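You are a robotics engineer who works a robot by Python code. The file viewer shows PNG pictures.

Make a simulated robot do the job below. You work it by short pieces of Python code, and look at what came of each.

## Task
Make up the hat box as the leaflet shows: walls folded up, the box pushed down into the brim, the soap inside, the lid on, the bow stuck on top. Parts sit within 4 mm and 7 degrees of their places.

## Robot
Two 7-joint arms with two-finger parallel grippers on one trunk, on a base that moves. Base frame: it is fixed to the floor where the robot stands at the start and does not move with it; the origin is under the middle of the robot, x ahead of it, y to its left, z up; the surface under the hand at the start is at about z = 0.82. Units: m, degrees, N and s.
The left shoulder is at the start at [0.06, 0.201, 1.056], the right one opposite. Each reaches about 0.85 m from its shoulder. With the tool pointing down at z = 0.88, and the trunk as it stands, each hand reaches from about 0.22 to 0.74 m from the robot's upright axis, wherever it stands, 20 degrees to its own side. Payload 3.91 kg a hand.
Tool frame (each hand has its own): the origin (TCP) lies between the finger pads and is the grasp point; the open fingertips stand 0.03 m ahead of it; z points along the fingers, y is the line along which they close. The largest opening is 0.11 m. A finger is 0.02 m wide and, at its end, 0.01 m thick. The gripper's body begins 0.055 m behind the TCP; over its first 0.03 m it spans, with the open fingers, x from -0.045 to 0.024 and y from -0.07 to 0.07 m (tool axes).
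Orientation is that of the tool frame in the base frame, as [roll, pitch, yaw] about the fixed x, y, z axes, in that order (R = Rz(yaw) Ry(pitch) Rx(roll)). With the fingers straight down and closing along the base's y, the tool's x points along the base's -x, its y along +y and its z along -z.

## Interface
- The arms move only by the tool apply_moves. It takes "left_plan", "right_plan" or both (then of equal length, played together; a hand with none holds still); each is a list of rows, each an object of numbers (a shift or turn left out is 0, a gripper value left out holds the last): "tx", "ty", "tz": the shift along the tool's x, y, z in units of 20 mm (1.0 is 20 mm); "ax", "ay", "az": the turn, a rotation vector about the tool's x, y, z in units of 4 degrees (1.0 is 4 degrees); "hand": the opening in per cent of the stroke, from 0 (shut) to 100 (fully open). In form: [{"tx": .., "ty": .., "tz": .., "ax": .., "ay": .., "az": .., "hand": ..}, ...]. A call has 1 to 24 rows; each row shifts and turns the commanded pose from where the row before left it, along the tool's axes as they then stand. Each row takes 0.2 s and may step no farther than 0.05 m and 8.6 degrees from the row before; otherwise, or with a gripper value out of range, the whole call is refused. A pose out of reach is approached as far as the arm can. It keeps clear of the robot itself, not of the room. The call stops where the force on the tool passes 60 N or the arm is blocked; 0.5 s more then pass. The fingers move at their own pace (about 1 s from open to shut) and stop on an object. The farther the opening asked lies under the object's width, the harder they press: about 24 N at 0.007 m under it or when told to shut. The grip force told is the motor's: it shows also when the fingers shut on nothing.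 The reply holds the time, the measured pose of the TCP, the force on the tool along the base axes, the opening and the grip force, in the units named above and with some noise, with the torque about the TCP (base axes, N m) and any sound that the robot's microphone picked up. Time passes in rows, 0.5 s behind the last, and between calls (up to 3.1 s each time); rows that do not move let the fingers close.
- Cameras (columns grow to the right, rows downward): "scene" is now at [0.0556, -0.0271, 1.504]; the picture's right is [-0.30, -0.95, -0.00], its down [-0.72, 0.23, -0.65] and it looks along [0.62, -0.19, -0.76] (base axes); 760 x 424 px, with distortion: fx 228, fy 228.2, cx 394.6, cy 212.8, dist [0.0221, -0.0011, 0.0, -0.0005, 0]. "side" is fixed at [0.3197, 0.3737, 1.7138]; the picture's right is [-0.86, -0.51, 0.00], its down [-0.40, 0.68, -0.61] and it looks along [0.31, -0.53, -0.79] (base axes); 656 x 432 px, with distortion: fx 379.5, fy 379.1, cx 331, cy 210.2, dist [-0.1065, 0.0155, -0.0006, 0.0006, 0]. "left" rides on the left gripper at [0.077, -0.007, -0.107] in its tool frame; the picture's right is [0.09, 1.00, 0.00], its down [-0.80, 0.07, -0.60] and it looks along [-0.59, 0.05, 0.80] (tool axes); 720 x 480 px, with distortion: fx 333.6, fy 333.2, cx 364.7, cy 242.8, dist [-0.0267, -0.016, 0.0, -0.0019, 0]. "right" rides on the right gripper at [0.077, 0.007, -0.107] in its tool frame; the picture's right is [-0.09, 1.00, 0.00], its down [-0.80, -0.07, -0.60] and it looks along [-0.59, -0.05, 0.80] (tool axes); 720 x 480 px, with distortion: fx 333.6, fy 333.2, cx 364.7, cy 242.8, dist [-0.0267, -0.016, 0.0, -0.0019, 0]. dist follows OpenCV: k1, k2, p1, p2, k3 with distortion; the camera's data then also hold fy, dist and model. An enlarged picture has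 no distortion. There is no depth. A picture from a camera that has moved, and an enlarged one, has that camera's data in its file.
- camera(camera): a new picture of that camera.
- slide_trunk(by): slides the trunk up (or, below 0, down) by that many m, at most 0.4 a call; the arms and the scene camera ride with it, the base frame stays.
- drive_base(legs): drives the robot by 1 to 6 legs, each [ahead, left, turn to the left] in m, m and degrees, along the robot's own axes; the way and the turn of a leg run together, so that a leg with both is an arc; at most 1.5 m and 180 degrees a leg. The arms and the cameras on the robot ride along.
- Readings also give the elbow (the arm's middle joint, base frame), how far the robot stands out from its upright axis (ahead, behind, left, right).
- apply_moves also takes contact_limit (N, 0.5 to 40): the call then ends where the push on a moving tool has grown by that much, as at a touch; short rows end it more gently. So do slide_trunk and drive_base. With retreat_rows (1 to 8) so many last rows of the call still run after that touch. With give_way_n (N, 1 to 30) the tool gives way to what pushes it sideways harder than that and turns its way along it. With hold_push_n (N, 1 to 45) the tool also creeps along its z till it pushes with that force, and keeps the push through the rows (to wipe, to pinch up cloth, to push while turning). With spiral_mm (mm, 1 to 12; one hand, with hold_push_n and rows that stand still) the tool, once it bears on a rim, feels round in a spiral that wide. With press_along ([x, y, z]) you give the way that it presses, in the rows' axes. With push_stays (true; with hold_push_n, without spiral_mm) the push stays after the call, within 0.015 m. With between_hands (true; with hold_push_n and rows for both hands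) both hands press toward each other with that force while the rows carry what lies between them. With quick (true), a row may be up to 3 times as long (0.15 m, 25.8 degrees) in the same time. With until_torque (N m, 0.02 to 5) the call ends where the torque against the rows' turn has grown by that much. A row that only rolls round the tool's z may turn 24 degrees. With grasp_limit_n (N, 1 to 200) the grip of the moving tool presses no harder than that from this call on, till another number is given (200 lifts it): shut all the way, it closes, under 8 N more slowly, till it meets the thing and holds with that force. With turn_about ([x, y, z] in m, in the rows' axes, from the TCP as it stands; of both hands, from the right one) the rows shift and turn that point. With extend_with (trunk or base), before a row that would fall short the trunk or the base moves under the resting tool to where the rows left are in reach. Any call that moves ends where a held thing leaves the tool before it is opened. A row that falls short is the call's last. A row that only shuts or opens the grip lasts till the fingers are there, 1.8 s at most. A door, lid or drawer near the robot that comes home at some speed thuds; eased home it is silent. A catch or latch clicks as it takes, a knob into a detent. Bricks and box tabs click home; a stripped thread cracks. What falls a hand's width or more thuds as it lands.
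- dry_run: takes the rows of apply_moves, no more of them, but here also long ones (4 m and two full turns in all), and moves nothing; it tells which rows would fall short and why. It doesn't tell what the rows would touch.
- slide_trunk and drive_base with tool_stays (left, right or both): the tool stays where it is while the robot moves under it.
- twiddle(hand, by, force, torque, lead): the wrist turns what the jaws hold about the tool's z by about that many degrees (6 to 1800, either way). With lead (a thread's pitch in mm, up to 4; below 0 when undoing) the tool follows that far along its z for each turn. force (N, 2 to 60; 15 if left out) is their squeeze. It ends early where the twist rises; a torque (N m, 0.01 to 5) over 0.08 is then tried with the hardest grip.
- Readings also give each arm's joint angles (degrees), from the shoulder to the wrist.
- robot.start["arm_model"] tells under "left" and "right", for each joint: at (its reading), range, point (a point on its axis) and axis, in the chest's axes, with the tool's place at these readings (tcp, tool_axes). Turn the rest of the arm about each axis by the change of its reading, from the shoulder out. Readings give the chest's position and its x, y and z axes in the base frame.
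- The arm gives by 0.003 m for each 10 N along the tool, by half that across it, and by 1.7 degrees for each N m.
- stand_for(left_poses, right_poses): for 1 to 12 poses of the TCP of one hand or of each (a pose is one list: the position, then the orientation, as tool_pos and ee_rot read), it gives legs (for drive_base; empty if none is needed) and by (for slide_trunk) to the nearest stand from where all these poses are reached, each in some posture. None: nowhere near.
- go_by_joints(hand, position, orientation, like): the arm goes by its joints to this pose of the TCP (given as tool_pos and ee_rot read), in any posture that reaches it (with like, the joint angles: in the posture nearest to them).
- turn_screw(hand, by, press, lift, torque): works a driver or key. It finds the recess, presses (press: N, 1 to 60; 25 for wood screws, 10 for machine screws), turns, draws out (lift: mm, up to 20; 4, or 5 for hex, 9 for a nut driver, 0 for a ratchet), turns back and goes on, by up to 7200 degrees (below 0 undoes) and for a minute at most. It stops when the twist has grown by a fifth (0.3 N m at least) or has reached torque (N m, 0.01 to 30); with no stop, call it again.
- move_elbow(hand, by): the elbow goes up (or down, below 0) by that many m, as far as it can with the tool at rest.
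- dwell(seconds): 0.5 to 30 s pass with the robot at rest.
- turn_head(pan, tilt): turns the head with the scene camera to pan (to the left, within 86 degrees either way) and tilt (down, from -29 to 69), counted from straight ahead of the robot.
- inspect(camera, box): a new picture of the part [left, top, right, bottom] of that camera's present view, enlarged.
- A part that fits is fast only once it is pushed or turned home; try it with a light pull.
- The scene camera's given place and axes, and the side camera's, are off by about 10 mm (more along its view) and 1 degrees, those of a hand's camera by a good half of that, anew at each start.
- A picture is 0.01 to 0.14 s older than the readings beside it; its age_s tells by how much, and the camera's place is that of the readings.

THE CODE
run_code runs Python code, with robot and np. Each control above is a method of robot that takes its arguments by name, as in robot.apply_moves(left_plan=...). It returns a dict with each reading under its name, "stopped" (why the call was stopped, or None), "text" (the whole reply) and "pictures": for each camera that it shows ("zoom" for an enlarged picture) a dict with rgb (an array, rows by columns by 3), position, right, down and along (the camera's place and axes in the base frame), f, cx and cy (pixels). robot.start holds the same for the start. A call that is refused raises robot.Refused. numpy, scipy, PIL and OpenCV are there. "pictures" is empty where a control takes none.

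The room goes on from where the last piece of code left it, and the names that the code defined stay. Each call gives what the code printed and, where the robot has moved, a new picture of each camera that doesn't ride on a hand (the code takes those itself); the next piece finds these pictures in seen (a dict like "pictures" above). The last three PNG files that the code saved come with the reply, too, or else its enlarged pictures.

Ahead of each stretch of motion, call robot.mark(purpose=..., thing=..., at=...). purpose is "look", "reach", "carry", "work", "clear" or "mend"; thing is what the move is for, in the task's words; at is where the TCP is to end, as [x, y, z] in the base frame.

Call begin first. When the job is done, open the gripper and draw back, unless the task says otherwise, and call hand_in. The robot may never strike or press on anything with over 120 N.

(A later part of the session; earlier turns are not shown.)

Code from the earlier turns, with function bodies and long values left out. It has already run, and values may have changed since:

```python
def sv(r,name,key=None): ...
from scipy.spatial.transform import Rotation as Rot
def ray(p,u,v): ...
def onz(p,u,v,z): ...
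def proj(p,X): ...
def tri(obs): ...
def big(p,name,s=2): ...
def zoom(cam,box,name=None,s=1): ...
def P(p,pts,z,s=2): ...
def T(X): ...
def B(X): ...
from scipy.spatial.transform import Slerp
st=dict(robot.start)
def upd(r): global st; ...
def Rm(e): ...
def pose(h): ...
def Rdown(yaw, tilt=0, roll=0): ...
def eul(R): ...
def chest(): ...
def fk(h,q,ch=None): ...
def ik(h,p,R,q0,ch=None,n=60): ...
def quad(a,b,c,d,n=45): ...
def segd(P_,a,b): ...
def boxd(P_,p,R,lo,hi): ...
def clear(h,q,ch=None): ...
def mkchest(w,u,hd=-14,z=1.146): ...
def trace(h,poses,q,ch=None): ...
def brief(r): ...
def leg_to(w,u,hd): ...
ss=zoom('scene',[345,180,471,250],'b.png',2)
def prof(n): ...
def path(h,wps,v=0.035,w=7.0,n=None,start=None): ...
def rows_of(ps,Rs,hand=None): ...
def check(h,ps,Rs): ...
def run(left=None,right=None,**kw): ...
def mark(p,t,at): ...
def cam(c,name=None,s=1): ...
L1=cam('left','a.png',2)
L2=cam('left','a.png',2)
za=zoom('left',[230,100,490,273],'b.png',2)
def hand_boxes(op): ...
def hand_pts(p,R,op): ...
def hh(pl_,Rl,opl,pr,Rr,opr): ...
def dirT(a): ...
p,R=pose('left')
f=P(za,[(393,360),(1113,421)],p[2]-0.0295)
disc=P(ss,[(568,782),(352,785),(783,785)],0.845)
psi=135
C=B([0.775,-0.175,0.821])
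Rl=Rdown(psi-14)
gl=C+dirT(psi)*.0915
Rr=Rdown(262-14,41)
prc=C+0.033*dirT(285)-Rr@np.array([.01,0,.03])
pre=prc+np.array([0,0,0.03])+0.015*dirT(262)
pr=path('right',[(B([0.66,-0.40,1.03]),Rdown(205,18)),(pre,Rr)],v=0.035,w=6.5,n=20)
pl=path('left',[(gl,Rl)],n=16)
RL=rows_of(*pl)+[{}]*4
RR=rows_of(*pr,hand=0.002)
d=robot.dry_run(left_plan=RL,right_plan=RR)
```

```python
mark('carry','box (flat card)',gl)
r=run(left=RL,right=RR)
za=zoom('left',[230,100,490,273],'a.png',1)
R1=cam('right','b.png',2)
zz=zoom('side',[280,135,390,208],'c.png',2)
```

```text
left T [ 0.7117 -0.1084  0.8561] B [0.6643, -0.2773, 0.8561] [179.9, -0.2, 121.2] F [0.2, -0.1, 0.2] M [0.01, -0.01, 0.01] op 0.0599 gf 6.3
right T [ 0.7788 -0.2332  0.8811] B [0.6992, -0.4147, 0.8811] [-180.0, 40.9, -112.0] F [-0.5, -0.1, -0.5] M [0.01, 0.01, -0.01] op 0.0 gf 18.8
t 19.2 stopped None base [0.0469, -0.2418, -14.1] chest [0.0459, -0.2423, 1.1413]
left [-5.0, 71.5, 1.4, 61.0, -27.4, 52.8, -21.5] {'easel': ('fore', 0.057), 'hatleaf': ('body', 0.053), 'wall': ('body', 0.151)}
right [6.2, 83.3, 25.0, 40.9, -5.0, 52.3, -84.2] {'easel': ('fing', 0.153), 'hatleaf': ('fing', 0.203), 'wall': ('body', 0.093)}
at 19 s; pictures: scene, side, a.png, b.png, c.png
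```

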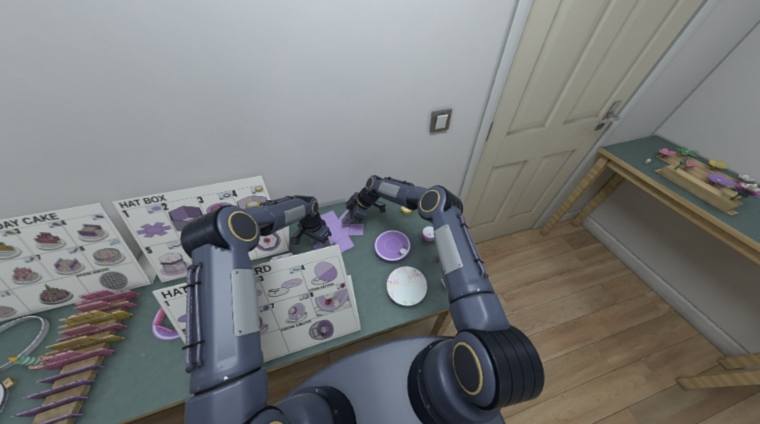

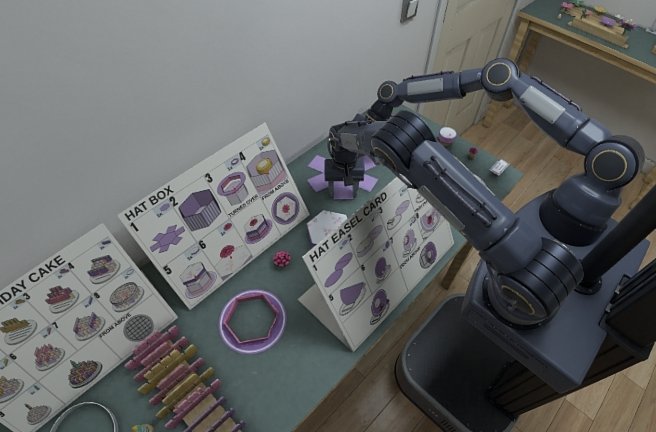

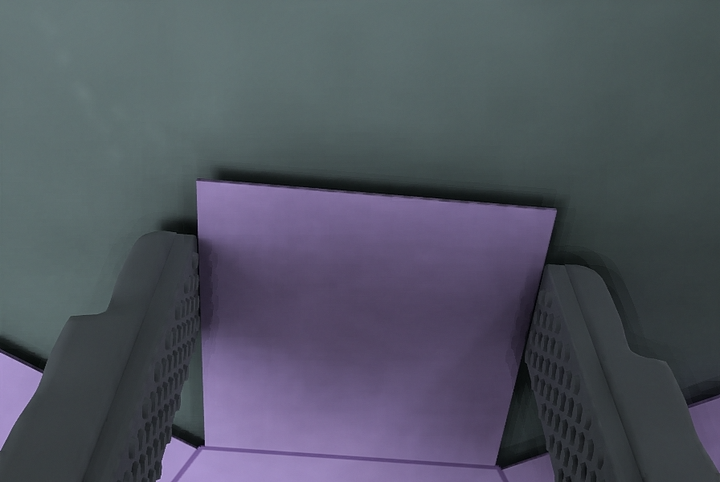

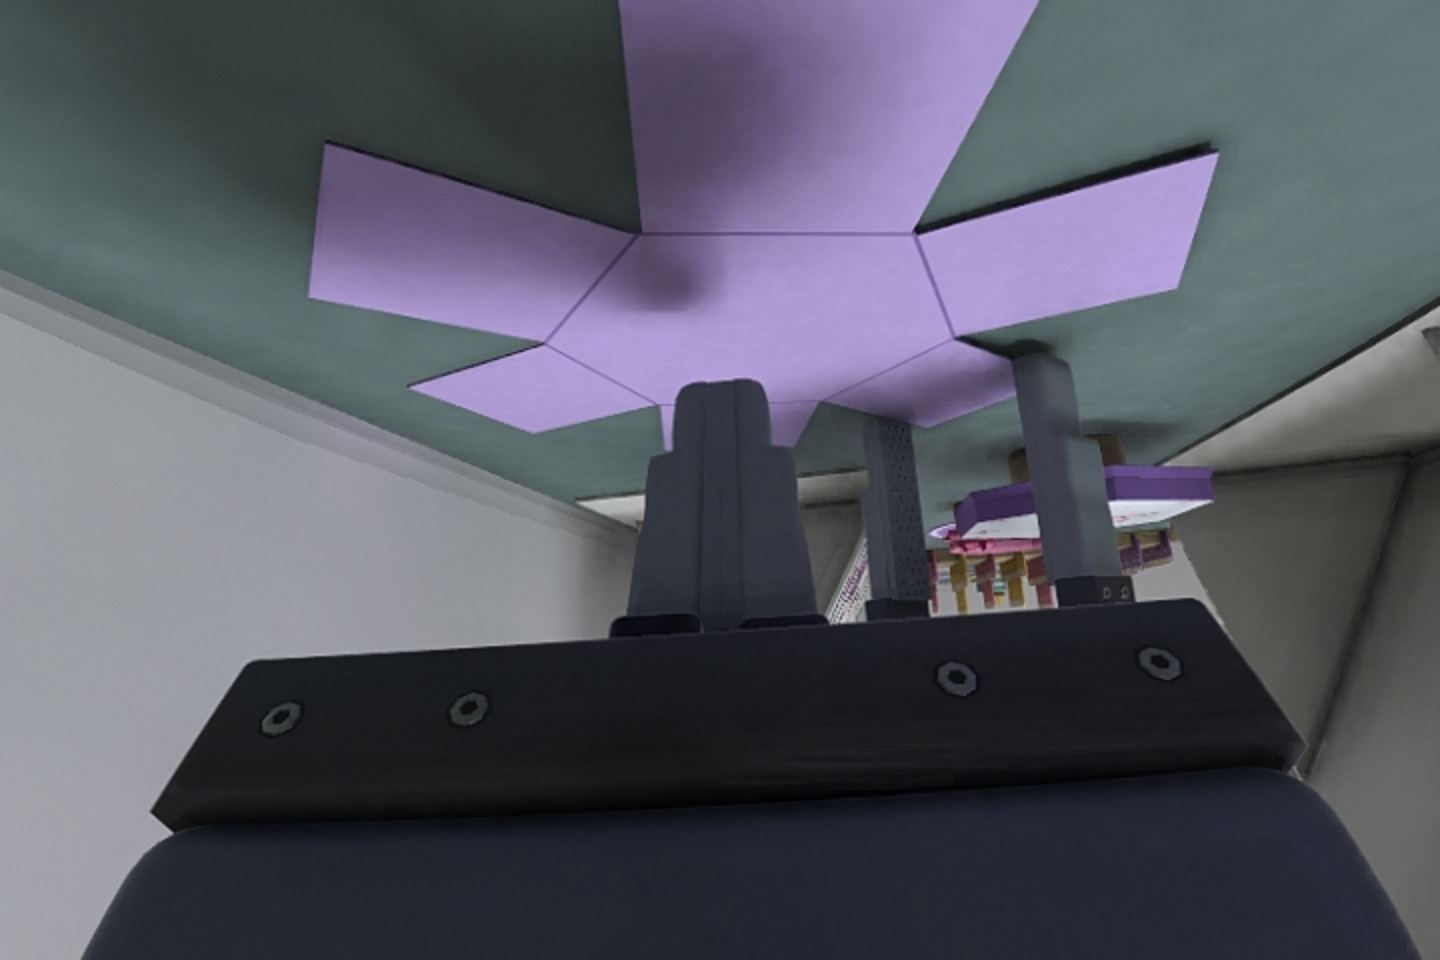

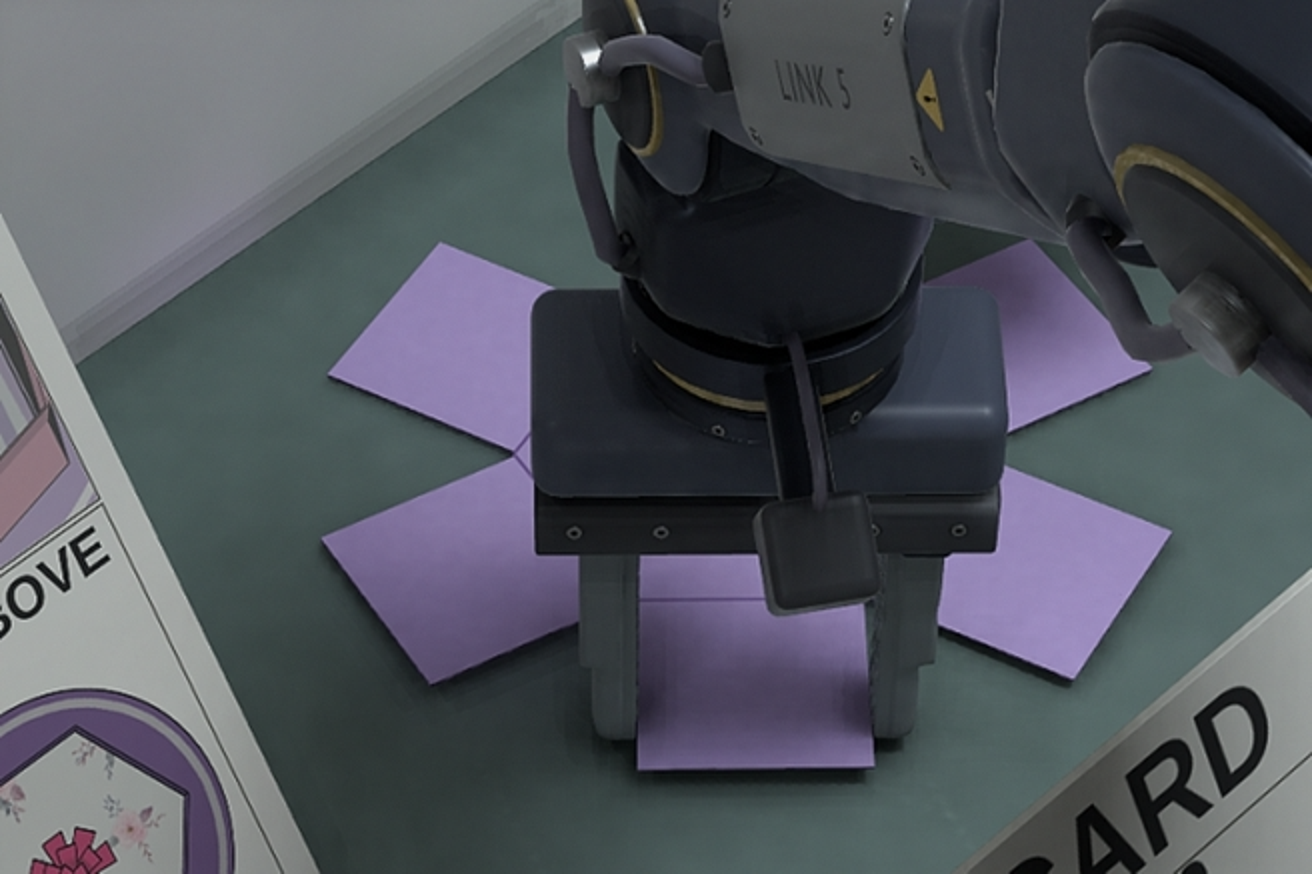

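```python
zlid=zoom('right',[450,190,630,310],'a.png',2)
hx=P(R1,[(640,234),(915,233),(955,338),(822,401),(660,404),(545,344)],0.823);print(T(hx),T(hx.mean(0)),np.linalg.norm(hx-np.roll(hx,1,0),axis=1))
p,R=pose('right');print(T(p+R@np.array([.01,0,.03])))
```

```text
[[ 0.796  -0.2355  0.823 ]
 [ 0.7359 -0.218   0.823 ]
 [ 0.7198 -0.1546  0.823 ]
 [ 0.7651 -0.1107  0.823 ]
 [ 0.8249 -0.1302  0.823 ]
 [ 0.8409 -0.1916  0.823 ]] [[ 0.7804 -0.1734  0.823 ]] [0.0628 0.0626 0.0654 0.0631 0.0629 0.0635]
[[ 0.7804 -0.2213  0.8519]]
at 19 s; pictures: a.png
```

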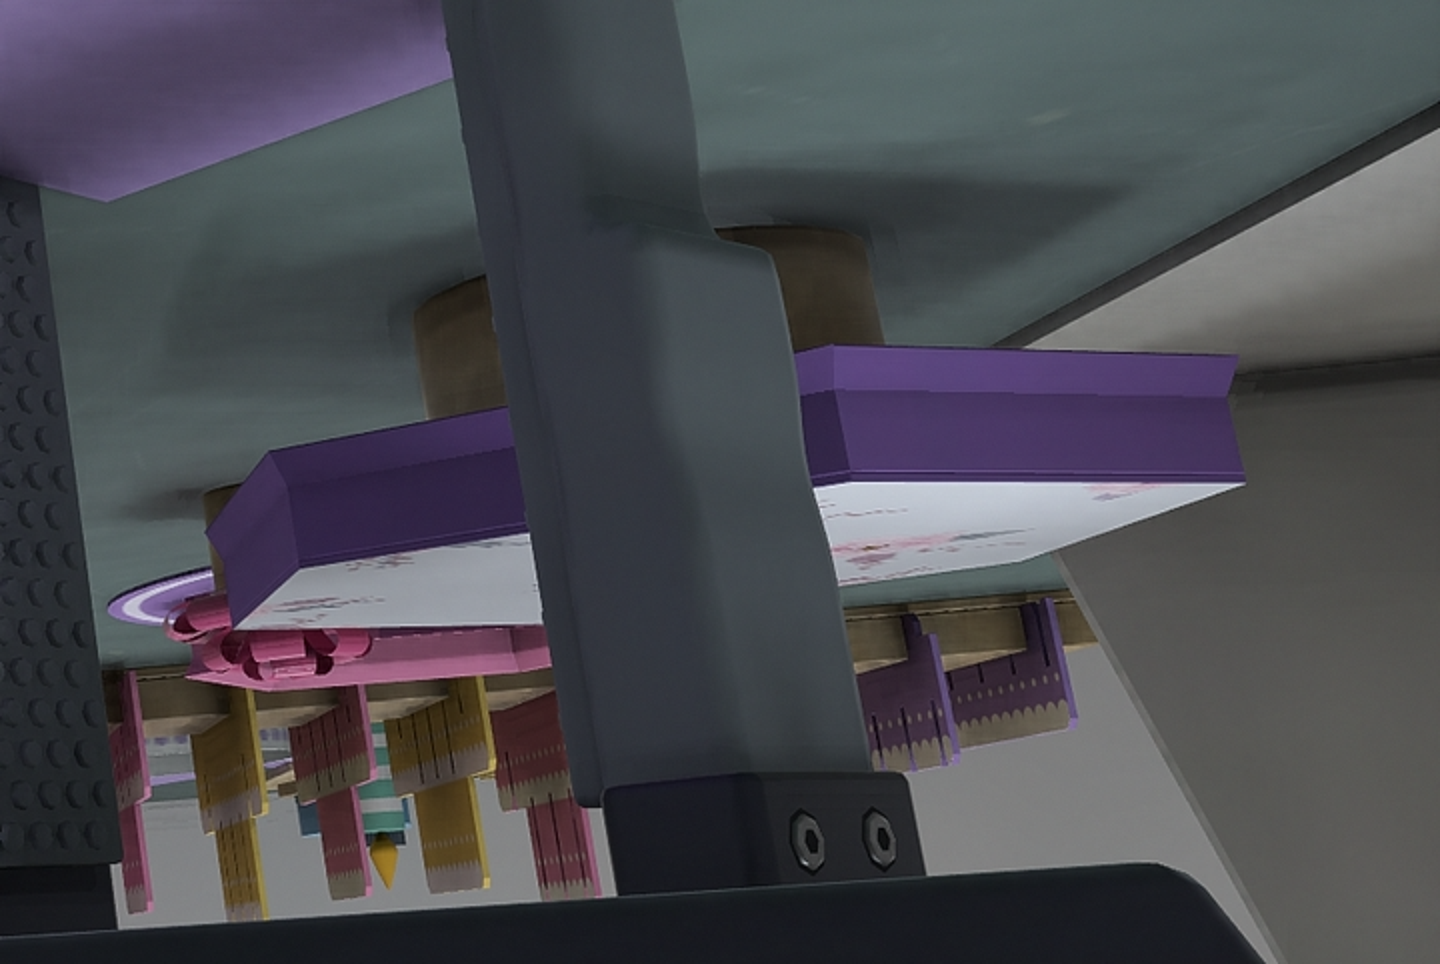

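```python
p,R=pose('right')
tip=B([0.785,-0.205,0.829]);tg=tip-R@np.array([.01,0,.03])
mark('work','box base (hold it down)',tg-[0,0,.007])
r=run(right=rows_of(*path('right',[(tg,R)],n=3)))
p,R=pose('right');dn=R.T@np.array([0,0,-1.])
r=run(right=[{}]*4,hold_push_n=5,press_along=[float(x) for x in dn],push_stays=True)
za=zoom('left',[230,100,490,273],'a.png',1)
R1=cam('right','b.png',2)
p,R=pose('right');print(T(p+R@np.array([.01,0,.03])))
```

```text
left T [ 0.7117 -0.1082  0.856 ] B [0.6644, -0.2772, 0.856] [179.9, -0.2, 121.2] F [-0.1, 0.5, -0.5] M [-0.01, 0.05, -0.02] op 0.0599 gf 6.3
right T [ 0.7842 -0.2162  0.8578] B [0.7086, -0.3995, 0.8578] [179.9, 40.8, -111.9] F [0.3, -1.1, -0.9] M [-0.02, -0.02, 0.01] op 0.0 gf 18.9
t 20.2 stopped None base [0.0469, -0.2418, -14.1] chest [0.0461, -0.2421, 1.1413]
right [4.4, 88.4, 24.9, 34.6, -5.1, 53.3, -84.8] {'easel': ('fing', 0.155), 'hatleaf': ('fing', 0.185), 'wall': ('body', 0.088)}
left T [ 0.7117 -0.1084  0.8561] B [0.6643, -0.2773, 0.8561] [179.9, -0.2, 121.2] F [-0.1, 0.4, -0.1] M [0.01, -0.01, 0.03] op 0.0599 gf 6.4
right T [ 0.7848 -0.2175  0.8497] B [0.7089, -0.4009, 0.8497] [179.9, 40.8, -112.0] F [-0.6, 0.3, 1.0] M [0.01, 0.0, 0.02] op 0.0 gf 18.9
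t 21.5 stopped None base [0.0469, -0.2418, -14.1] chest [0.046, -0.2422, 1.1413]
right [4.5, 89.5, 25.0, 33.6, -5.1, 53.3, -85.3] {'easel': ('fing', 0.154), 'hatleaf': ('fing', 0.184), 'wall': ('body', 0.088)}
[[ 0.7865 -0.2056  0.8205]]
at 22 s; pictures: scene, side, a.png, b.png
```

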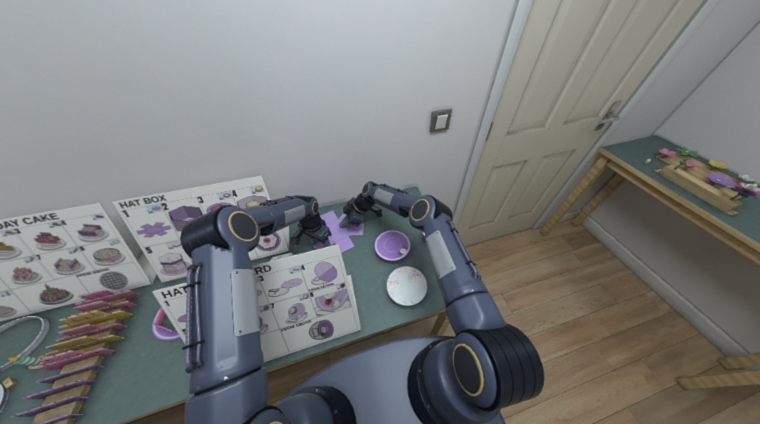

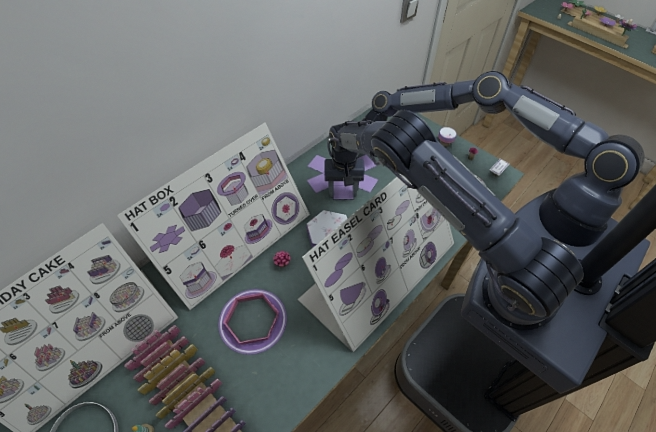

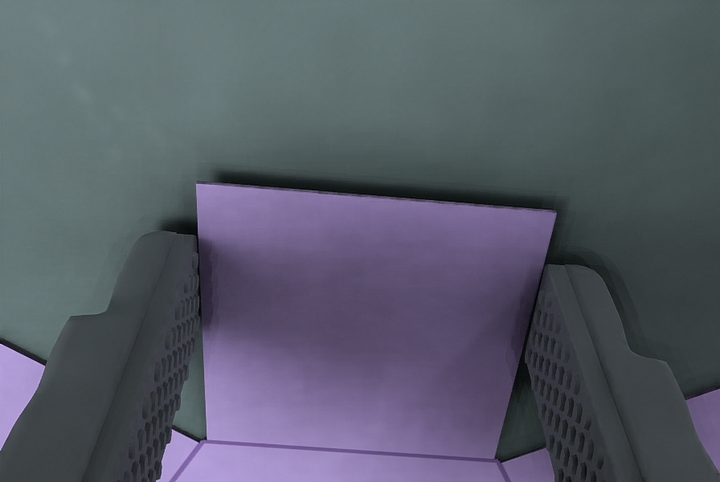

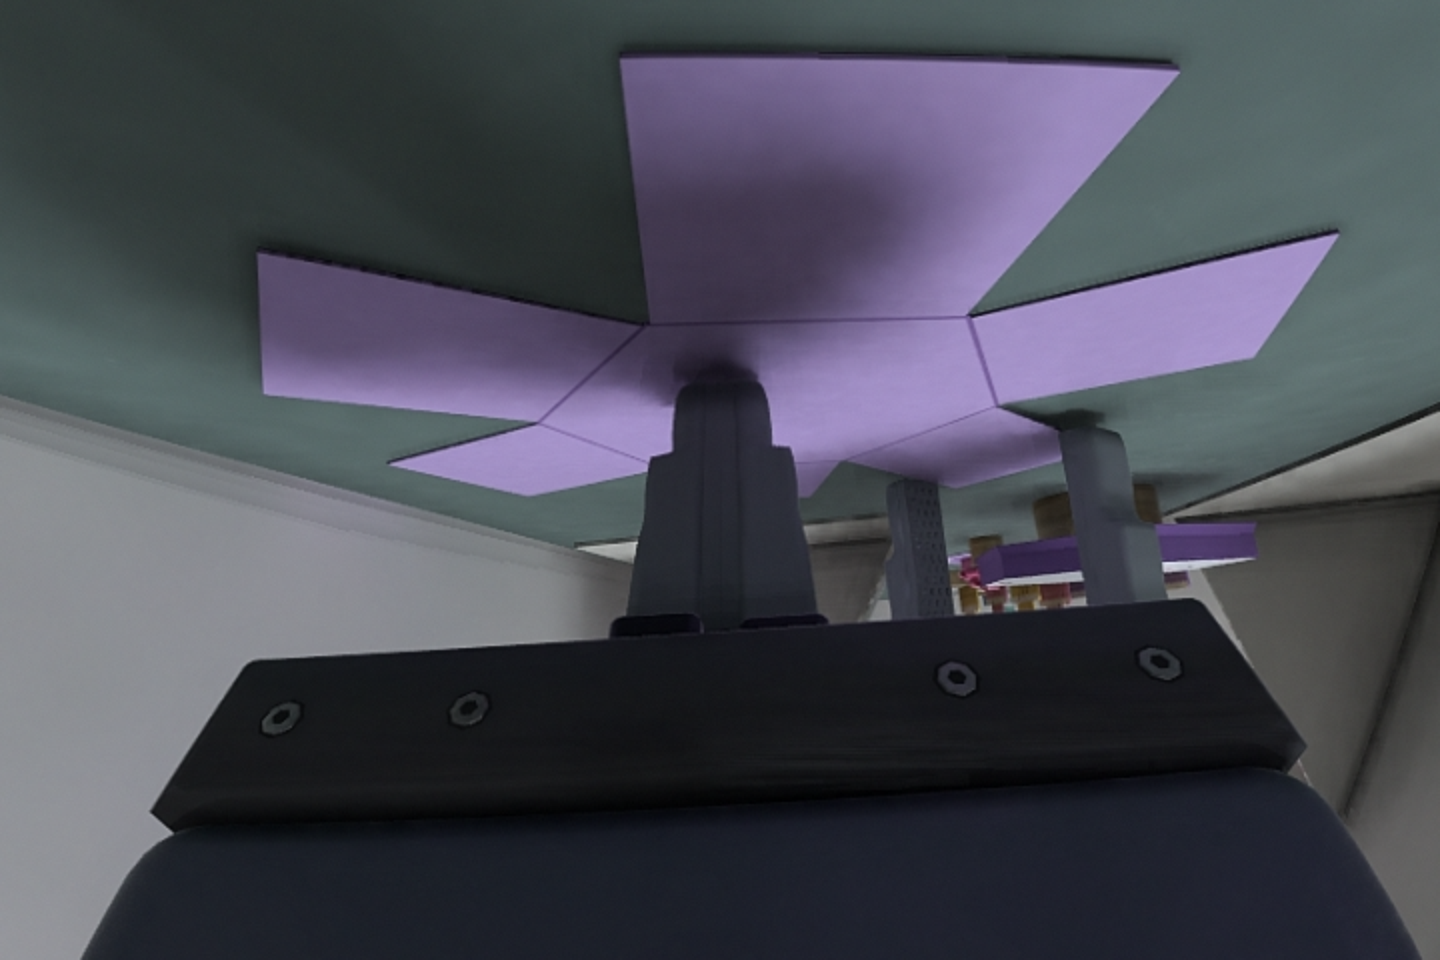

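```python
def arc_rows(th0,th1,n,rho=0.048):
    th=np.radians(th0+(th1-th0)*prof(n));return [{'tx':float(rho*(np.cos(b)-np.cos(a))/.02),'tz':float(-rho*(np.sin(b)-np.sin(a))/.02)} for a,b in zip(th[:-1],th[1:])]
p,R=pose('left');mark('work','box wall (fold up)',p+R@np.array([-0.0165,0,-0.032]))
r=run(left=arc_rows(5.7,50,8))
za=zoom('left',[230,100,490,273],'a.png',1)
R1=cam('right','b.png',2)
zz=zoom('scene',[275,190,391,255],'c.png',2)
```

```text
left T [ 0.7134 -0.1139  0.8692] B [0.6647, -0.2831, 0.8692] [-179.9, -0.3, 121.1] F [-0.7, -0.1, -0.2] M [0.02, 0.0, 0.01] op 0.0513 gf 0.0
right T [ 0.7848 -0.2173  0.8493] B [0.7089, -0.4007, 0.8493] [179.9, 41.0, -112.0] F [-2.0, -0.1, 4.9] M [0.04, 0.01, 0.03] op 0.0 gf 18.8
t 23.0 stopped stopped in row 5 (left hand): the held thing left the tool; the commanded pose is now the measured one base [0.0469, -0.2418, -14.1] chest [0.0455, -0.2421, 1.1413]
left [-5.7, 70.5, 1.7, 60.5, -27.0, 54.5, -21.6] {'easel': ('fore', 0.064), 'hatleaf': ('fing', 0.059), 'wall': ('body', 0.148)}
at 23 s; pictures: scene, side, a.png, b.png, c.png
```

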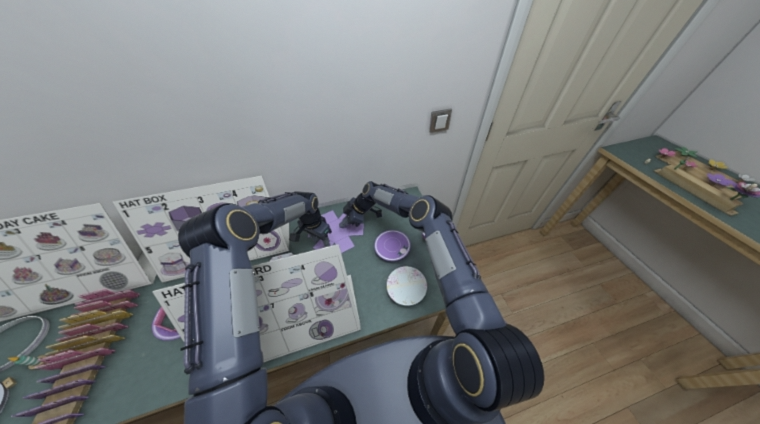

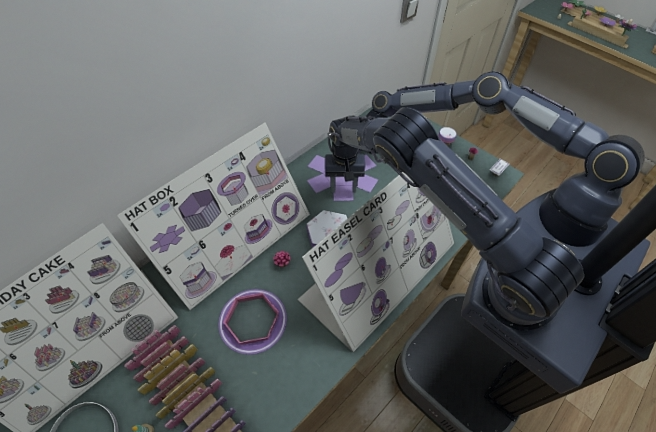

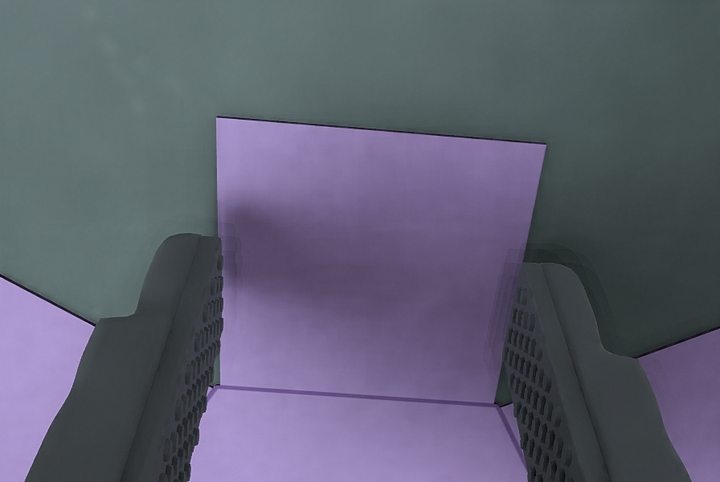

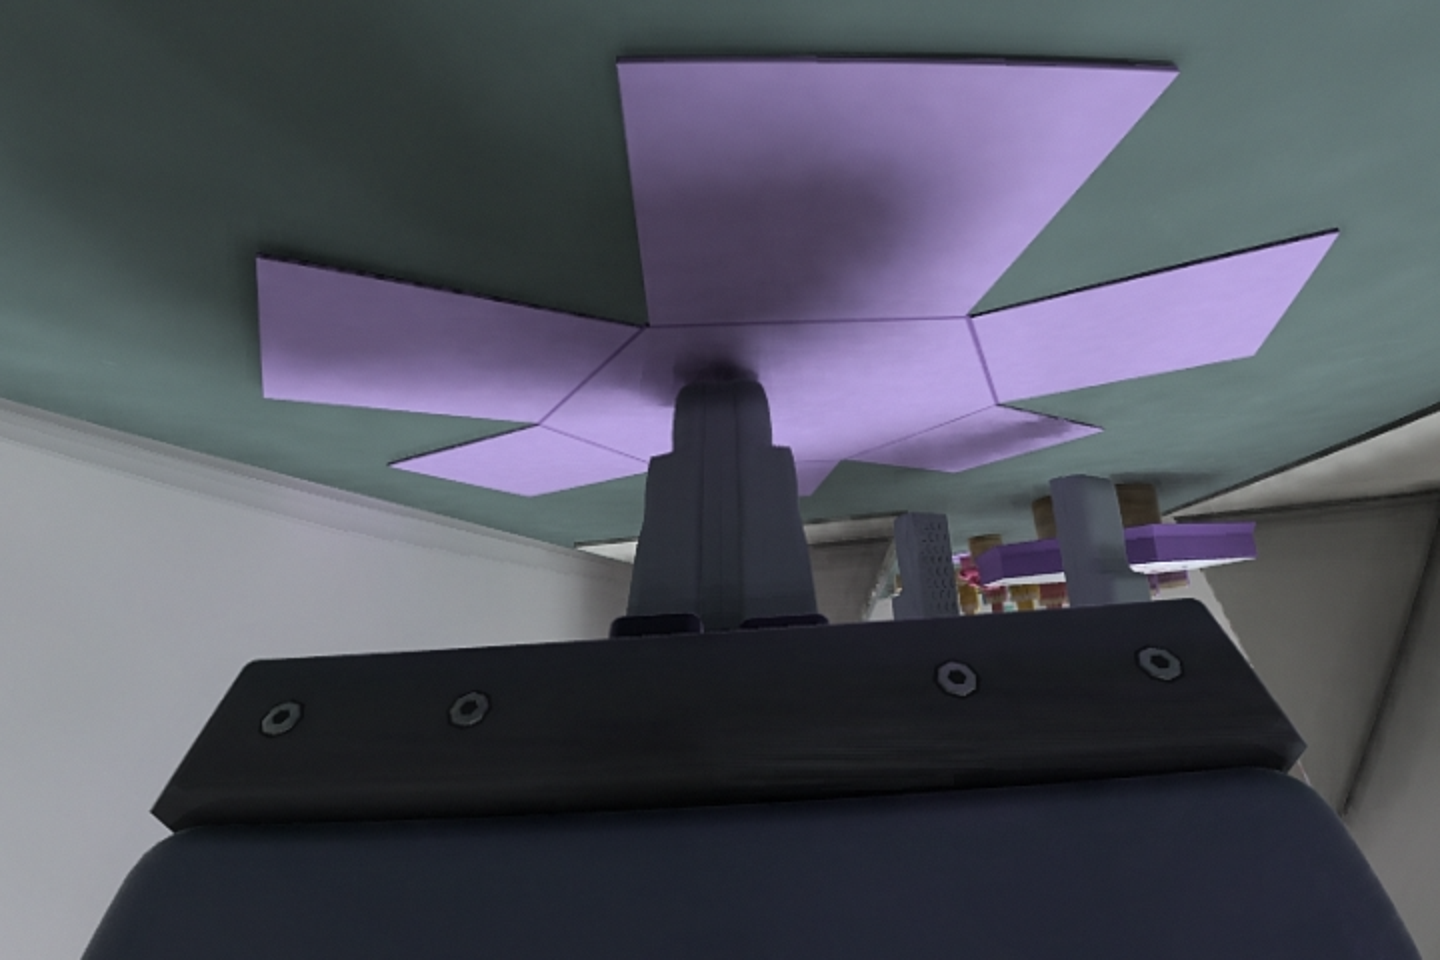

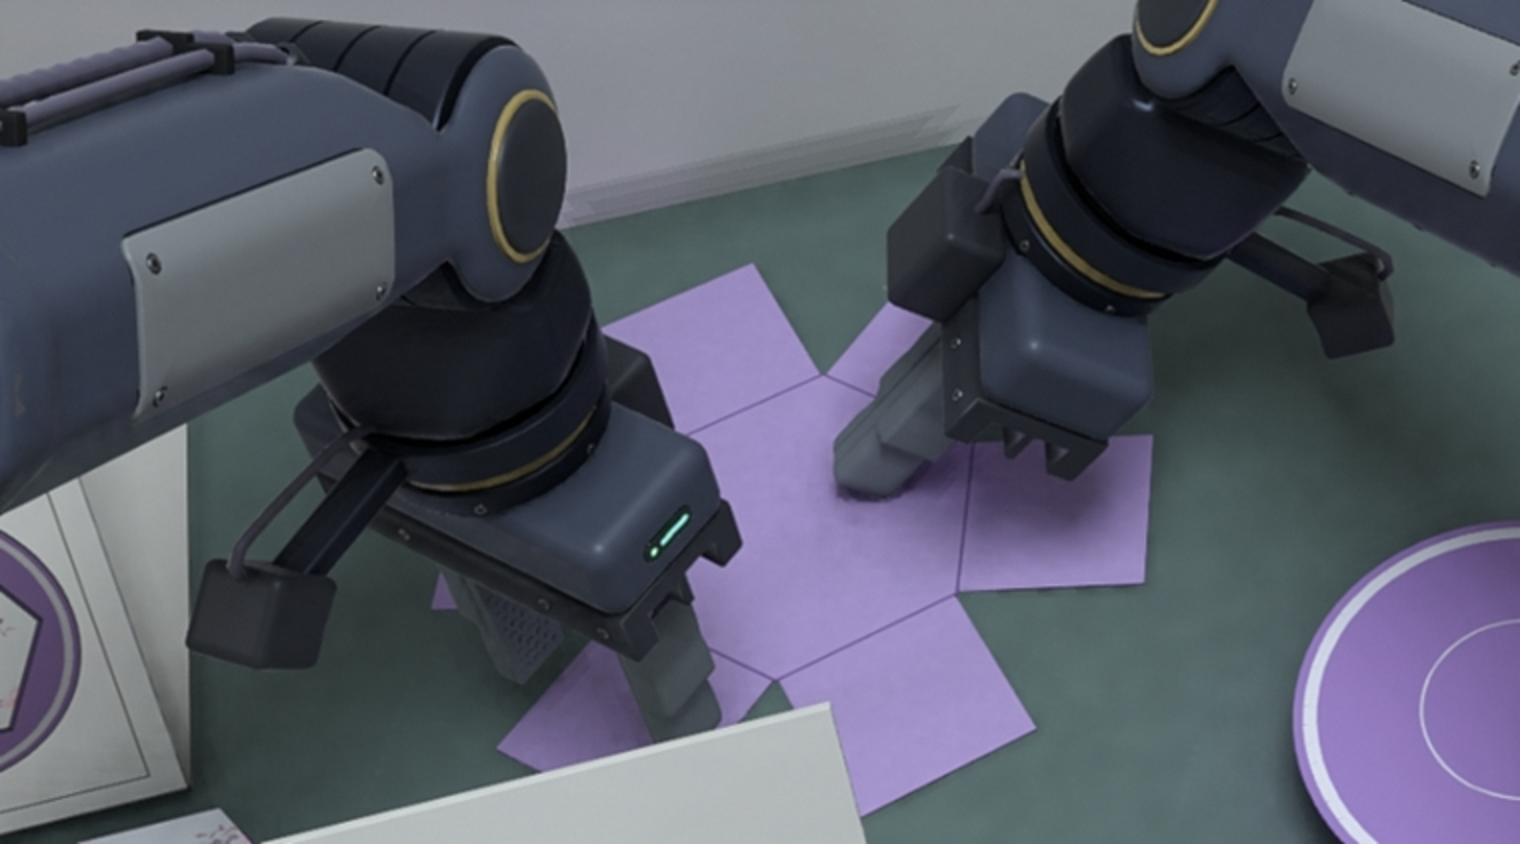

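```python
from scipy.optimize import least_squares
def fixcam(p,c):
    q=dict(p);M=np.array([p['right'],p['down'],p['along']],float).T
    q['position']=np.array(p['position'])+M@c[:3];M2=M@Rot.from_rotvec(c[3:6]).as_matrix()
    q['right'],q['down'],q['along']=M2.T;return q
def netpt(x,k,a,b):
    # k-th flap, a: distance out from the centre, b: across
    an=x[2]+np.radians(60*k);return np.array([x[0]+a*np.cos(an)-b*np.sin(an),x[1]+a*np.sin(an)+b*np.cos(an),x[3]])
pL2,RL2=np.array([0.6784,-0.3216,0.8515]),Rm([-179.8,0,172.1])
def res(v):
    c=v[:6];x=v[6:10];ap,ln,fa=v[10:13];out=[]
    vv=ap*np.tan(np.pi/6);tp=ap+ln
    o1=[((0,tp,.03),(663,270)),((0,tp,-.03),(858,289)),((0,ap,.03),(657,436)),((0,ap,-.03),(827,449)),((1,ap,vv),(575,545)),((-1,ap,-vv),(879,565)),((1,tp,-.03),(497,349)),((-1,tp,.03),(994,391))]
    o2=[((0,tp,.03),(609,323)),((0,tp,-.03),(870,346)),((0,ap,.03),(611,526)),((0,ap,-.03),(828,541)),((1,tp,-.03),(399,422)),((-1,tp,.03),(1043,470)),((1,tp,.03),(333,566))]
    for pic,o in((L1,o1),(L2,o2)):
        q=fixcam(pic,c);out+=list((proj(q,[netpt(x,*a) for a,_ in o])-(np.array([b for _,b in o])+.5)/2+.5).ravel())
    q=fixcam(L2,c)
    tips=[pL2+RL2@np.array([sx*fa,sy*.039,.0295]) for sy in(-1,1) for sx in(1,-1)]
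    out+=list((proj(q,tips)-np.array([(562,364),(567,424),(891,394),(877,459)])/2+.25).ravel()/1.5)
    out+=list(c[:3]/.005)+list(c[3:]/.012)+[(x[3]-0.8222)/.001,(fa-.009)/.001]
    return np.array(out)
s=least_squares(res,np.r_[np.zeros(6),.77,-.334,np.radians(172),.822,.0537,.06,.009],x_scale=.001)
print(s.x,np.abs(s.fun).max(),np.sqrt((s.fun**2).mean()));cL=s.x[:6]
L3=fixcam(cam('left','a.png',2),cL)
f=P(fixcam(za,cL),[(217,117),(546,144),(219,385),(496,405)],0.8222,1);print(T(f));p,R=pose('left');print((f-p)@R)
dd=f[0]+f[1]-f[2]-f[3];print('flap dir',np.degrees(np.arctan2(dd[1],dd[0]))+14,np.linalg.norm(dd)/2)
```

```text
[ 0.0001  0.0052 -0.0073  0.0199  0.0059 -0.0131  0.7709 -0.3315  3.0189
  0.8214  0.0536  0.0592  0.0087] 1.660684827139822 0.6930743886653552
[[ 0.6761 -0.1173  0.8222]
 [ 0.7172 -0.0743  0.8222]
 [ 0.7178 -0.1578  0.8222]
 [ 0.7596 -0.1145  0.8222]]
[[ 0.0238 -0.0287  0.0472]
 [ 0.025   0.0308  0.0471]
 [-0.0344 -0.0279  0.0469]
 [-0.0334  0.0322  0.0468]]
flap dir 136.1722476649892 0.05827196350015865
at 23 s; pictures: a.png
```

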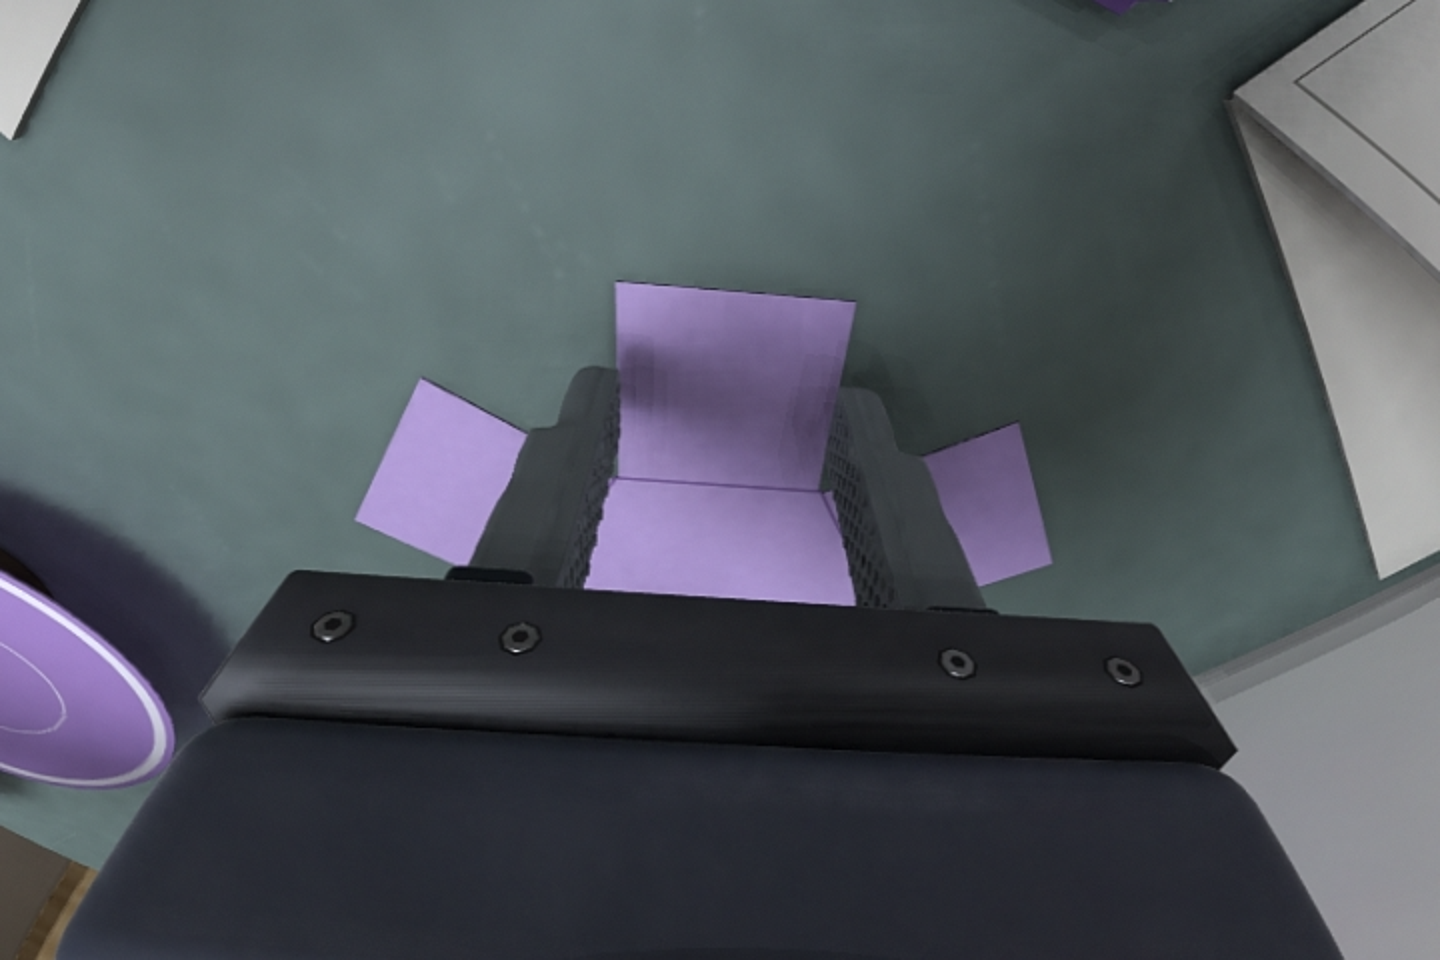

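```python
tipm=(f[0]+f[1])/2;hin=(f[2]+f[3])/2;psi=136.2;e=dirT(psi);sd=dirT(psi+90)
OP=0.045
Rl=Rdown(psi+90-14,0,1.9);print(Rl[:,1],e)
def tcp_for_pad(pt,R,op=OP): return pt-R@np.array([0,op/2,0.03])
pad0=tipm+0.004*e+0.008*sd;pad0[2]=0.8255
tg=tcp_for_pad(pad0,Rl)
p,R=pose('left');mid=(p+tg)/2;mid[2]=0.872
pl=path('left',[(mid,Slerp([0,1],Rot.from_matrix([R,Rl]))(0.6).as_matrix()),(tg,Rl)],w=7.5);check('left',*pl)
def hand_boxes(op):
    return [([-.01,-op/2-.016,-.055],[.01,op/2+.016,.03]),([-.026,-.07,-.1],[.024,.07,-.055]),([-.047,-.022,-.115],[0,.022,-.06]),([-.037,-.037,-.21],[.037,.037,-.1]),([.04,-.027,-.14],[.1,.027,-.095])]
pr_,Rr_=pose('right')
print([round(float(hh(a,b,OP,pr_,Rr_,0)),3) for a,b in zip(*pl)])
for rr,zz_ in((0.051,.03),(0.03,.051),(0.0225,.033)):
    print(round(hh(tcp_for_pad(hin+rr*e+0.008*sd+[0,0,zz_],Rl),Rl,OP,pr_,Rr_,0),3))
RL=rows_of(*pl,hand=OP);print(robot.dry_run(left_plan=RL)['text'])
```

```text
[-0.5326  0.8457 -0.0332] [-0.5329  0.8462  0.    ]
left rows 15 maxerr 0.0001 q [-14.  71. -16.  64.  -5.  46.  58.] {'easel': ('fore', 0.057), 'hatleaf': ('fing', 0.051), 'wall': ('body', 0.146)}
[0.054, 0.052, 0.048, 0.044, 0.041, 0.041, 0.043, 0.045, 0.044, 0.045, 0.043, 0.042, 0.043, 0.045, 0.047, 0.048]
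0.04
0.037
0.021
every row is in reach
at 23 s; pictures: scene, side
```

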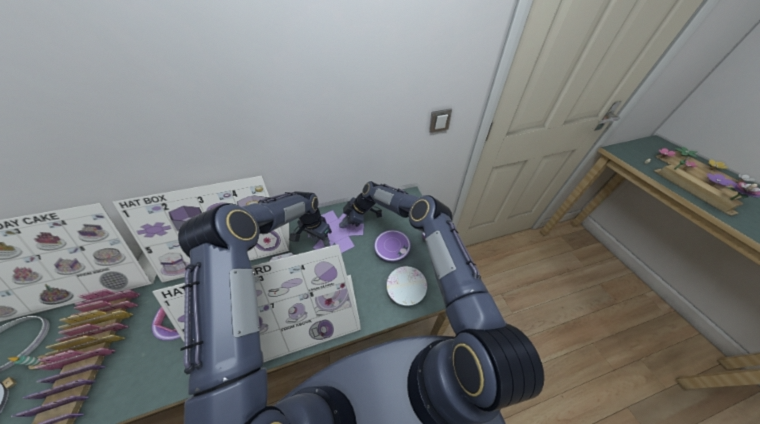

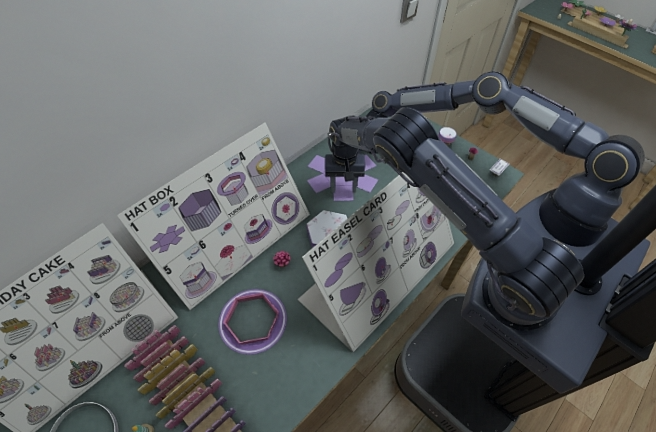

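```python
mark('mend','box wall (take its end edge)',tg-[0,0,.004])
r=run(left=RL)
r=run(left=[{'tz':0.1}]*5,contact_limit=2.0)
za=zoom('left',[260,130,480,277],'a.png',2)
R1=cam('right','b.png',2)
```

```text
left T [ 0.7025 -0.1137  0.8563] B [0.6541, -0.2803, 0.8563] [-178.3, 0.0, -147.6] F [-0.7, 0.3, -0.3] M [-0.04, -0.02, 0.03] op 0.0454 gf 0.1
right T [ 0.785  -0.2173  0.8493] B [0.7091, -0.4007, 0.8493] [179.9, 41.0, -112.0] F [-2.1, -0.3, 4.0] M [0.04, 0.05, 0.03] op 0.0 gf 18.6
t 26.3 stopped None base [0.0469, -0.2418, -14.1] chest [0.0454, -0.2423, 1.1413]
left [-14.5, 70.8, -16.8, 65.5, -4.3, 46.0, 57.7] {'easel': ('fore', 0.057), 'hatleaf': ('body', 0.089), 'wall': ('body', 0.16)}
left T [ 0.7046 -0.1122  0.8506] B [0.6565, -0.2793, 0.8506] [-178.3, 0.0, -147.7] F [-0.8, -0.2, 0.1] M [0.01, -0.01, 0.0] op 0.0454 gf 0.1
right T [ 0.785  -0.2173  0.8493] B [0.7091, -0.4007, 0.8493] [179.9, 41.0, -112.0] F [-0.1, -0.3, 4.4] M [0.05, -0.04, -0.02] op 0.0 gf 18.9
t 27.8 stopped stopped in row 5 (left hand): the force on the tool changed by as much as was asked; the commanded pose now lies on the row's line, as far along as the tool got base [0.0469, -0.2418, -14.1] chest [0.0455, -0.2422, 1.1412]
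left [-14.1, 71.5, -16.7, 65.0, -4.3, 45.7, 57.5] {'easel': ('fore', 0.054), 'hatleaf': ('body', 0.086), 'wall': ('body', 0.16)}
at 28 s; pictures: scene, side, a.png, b.png
```

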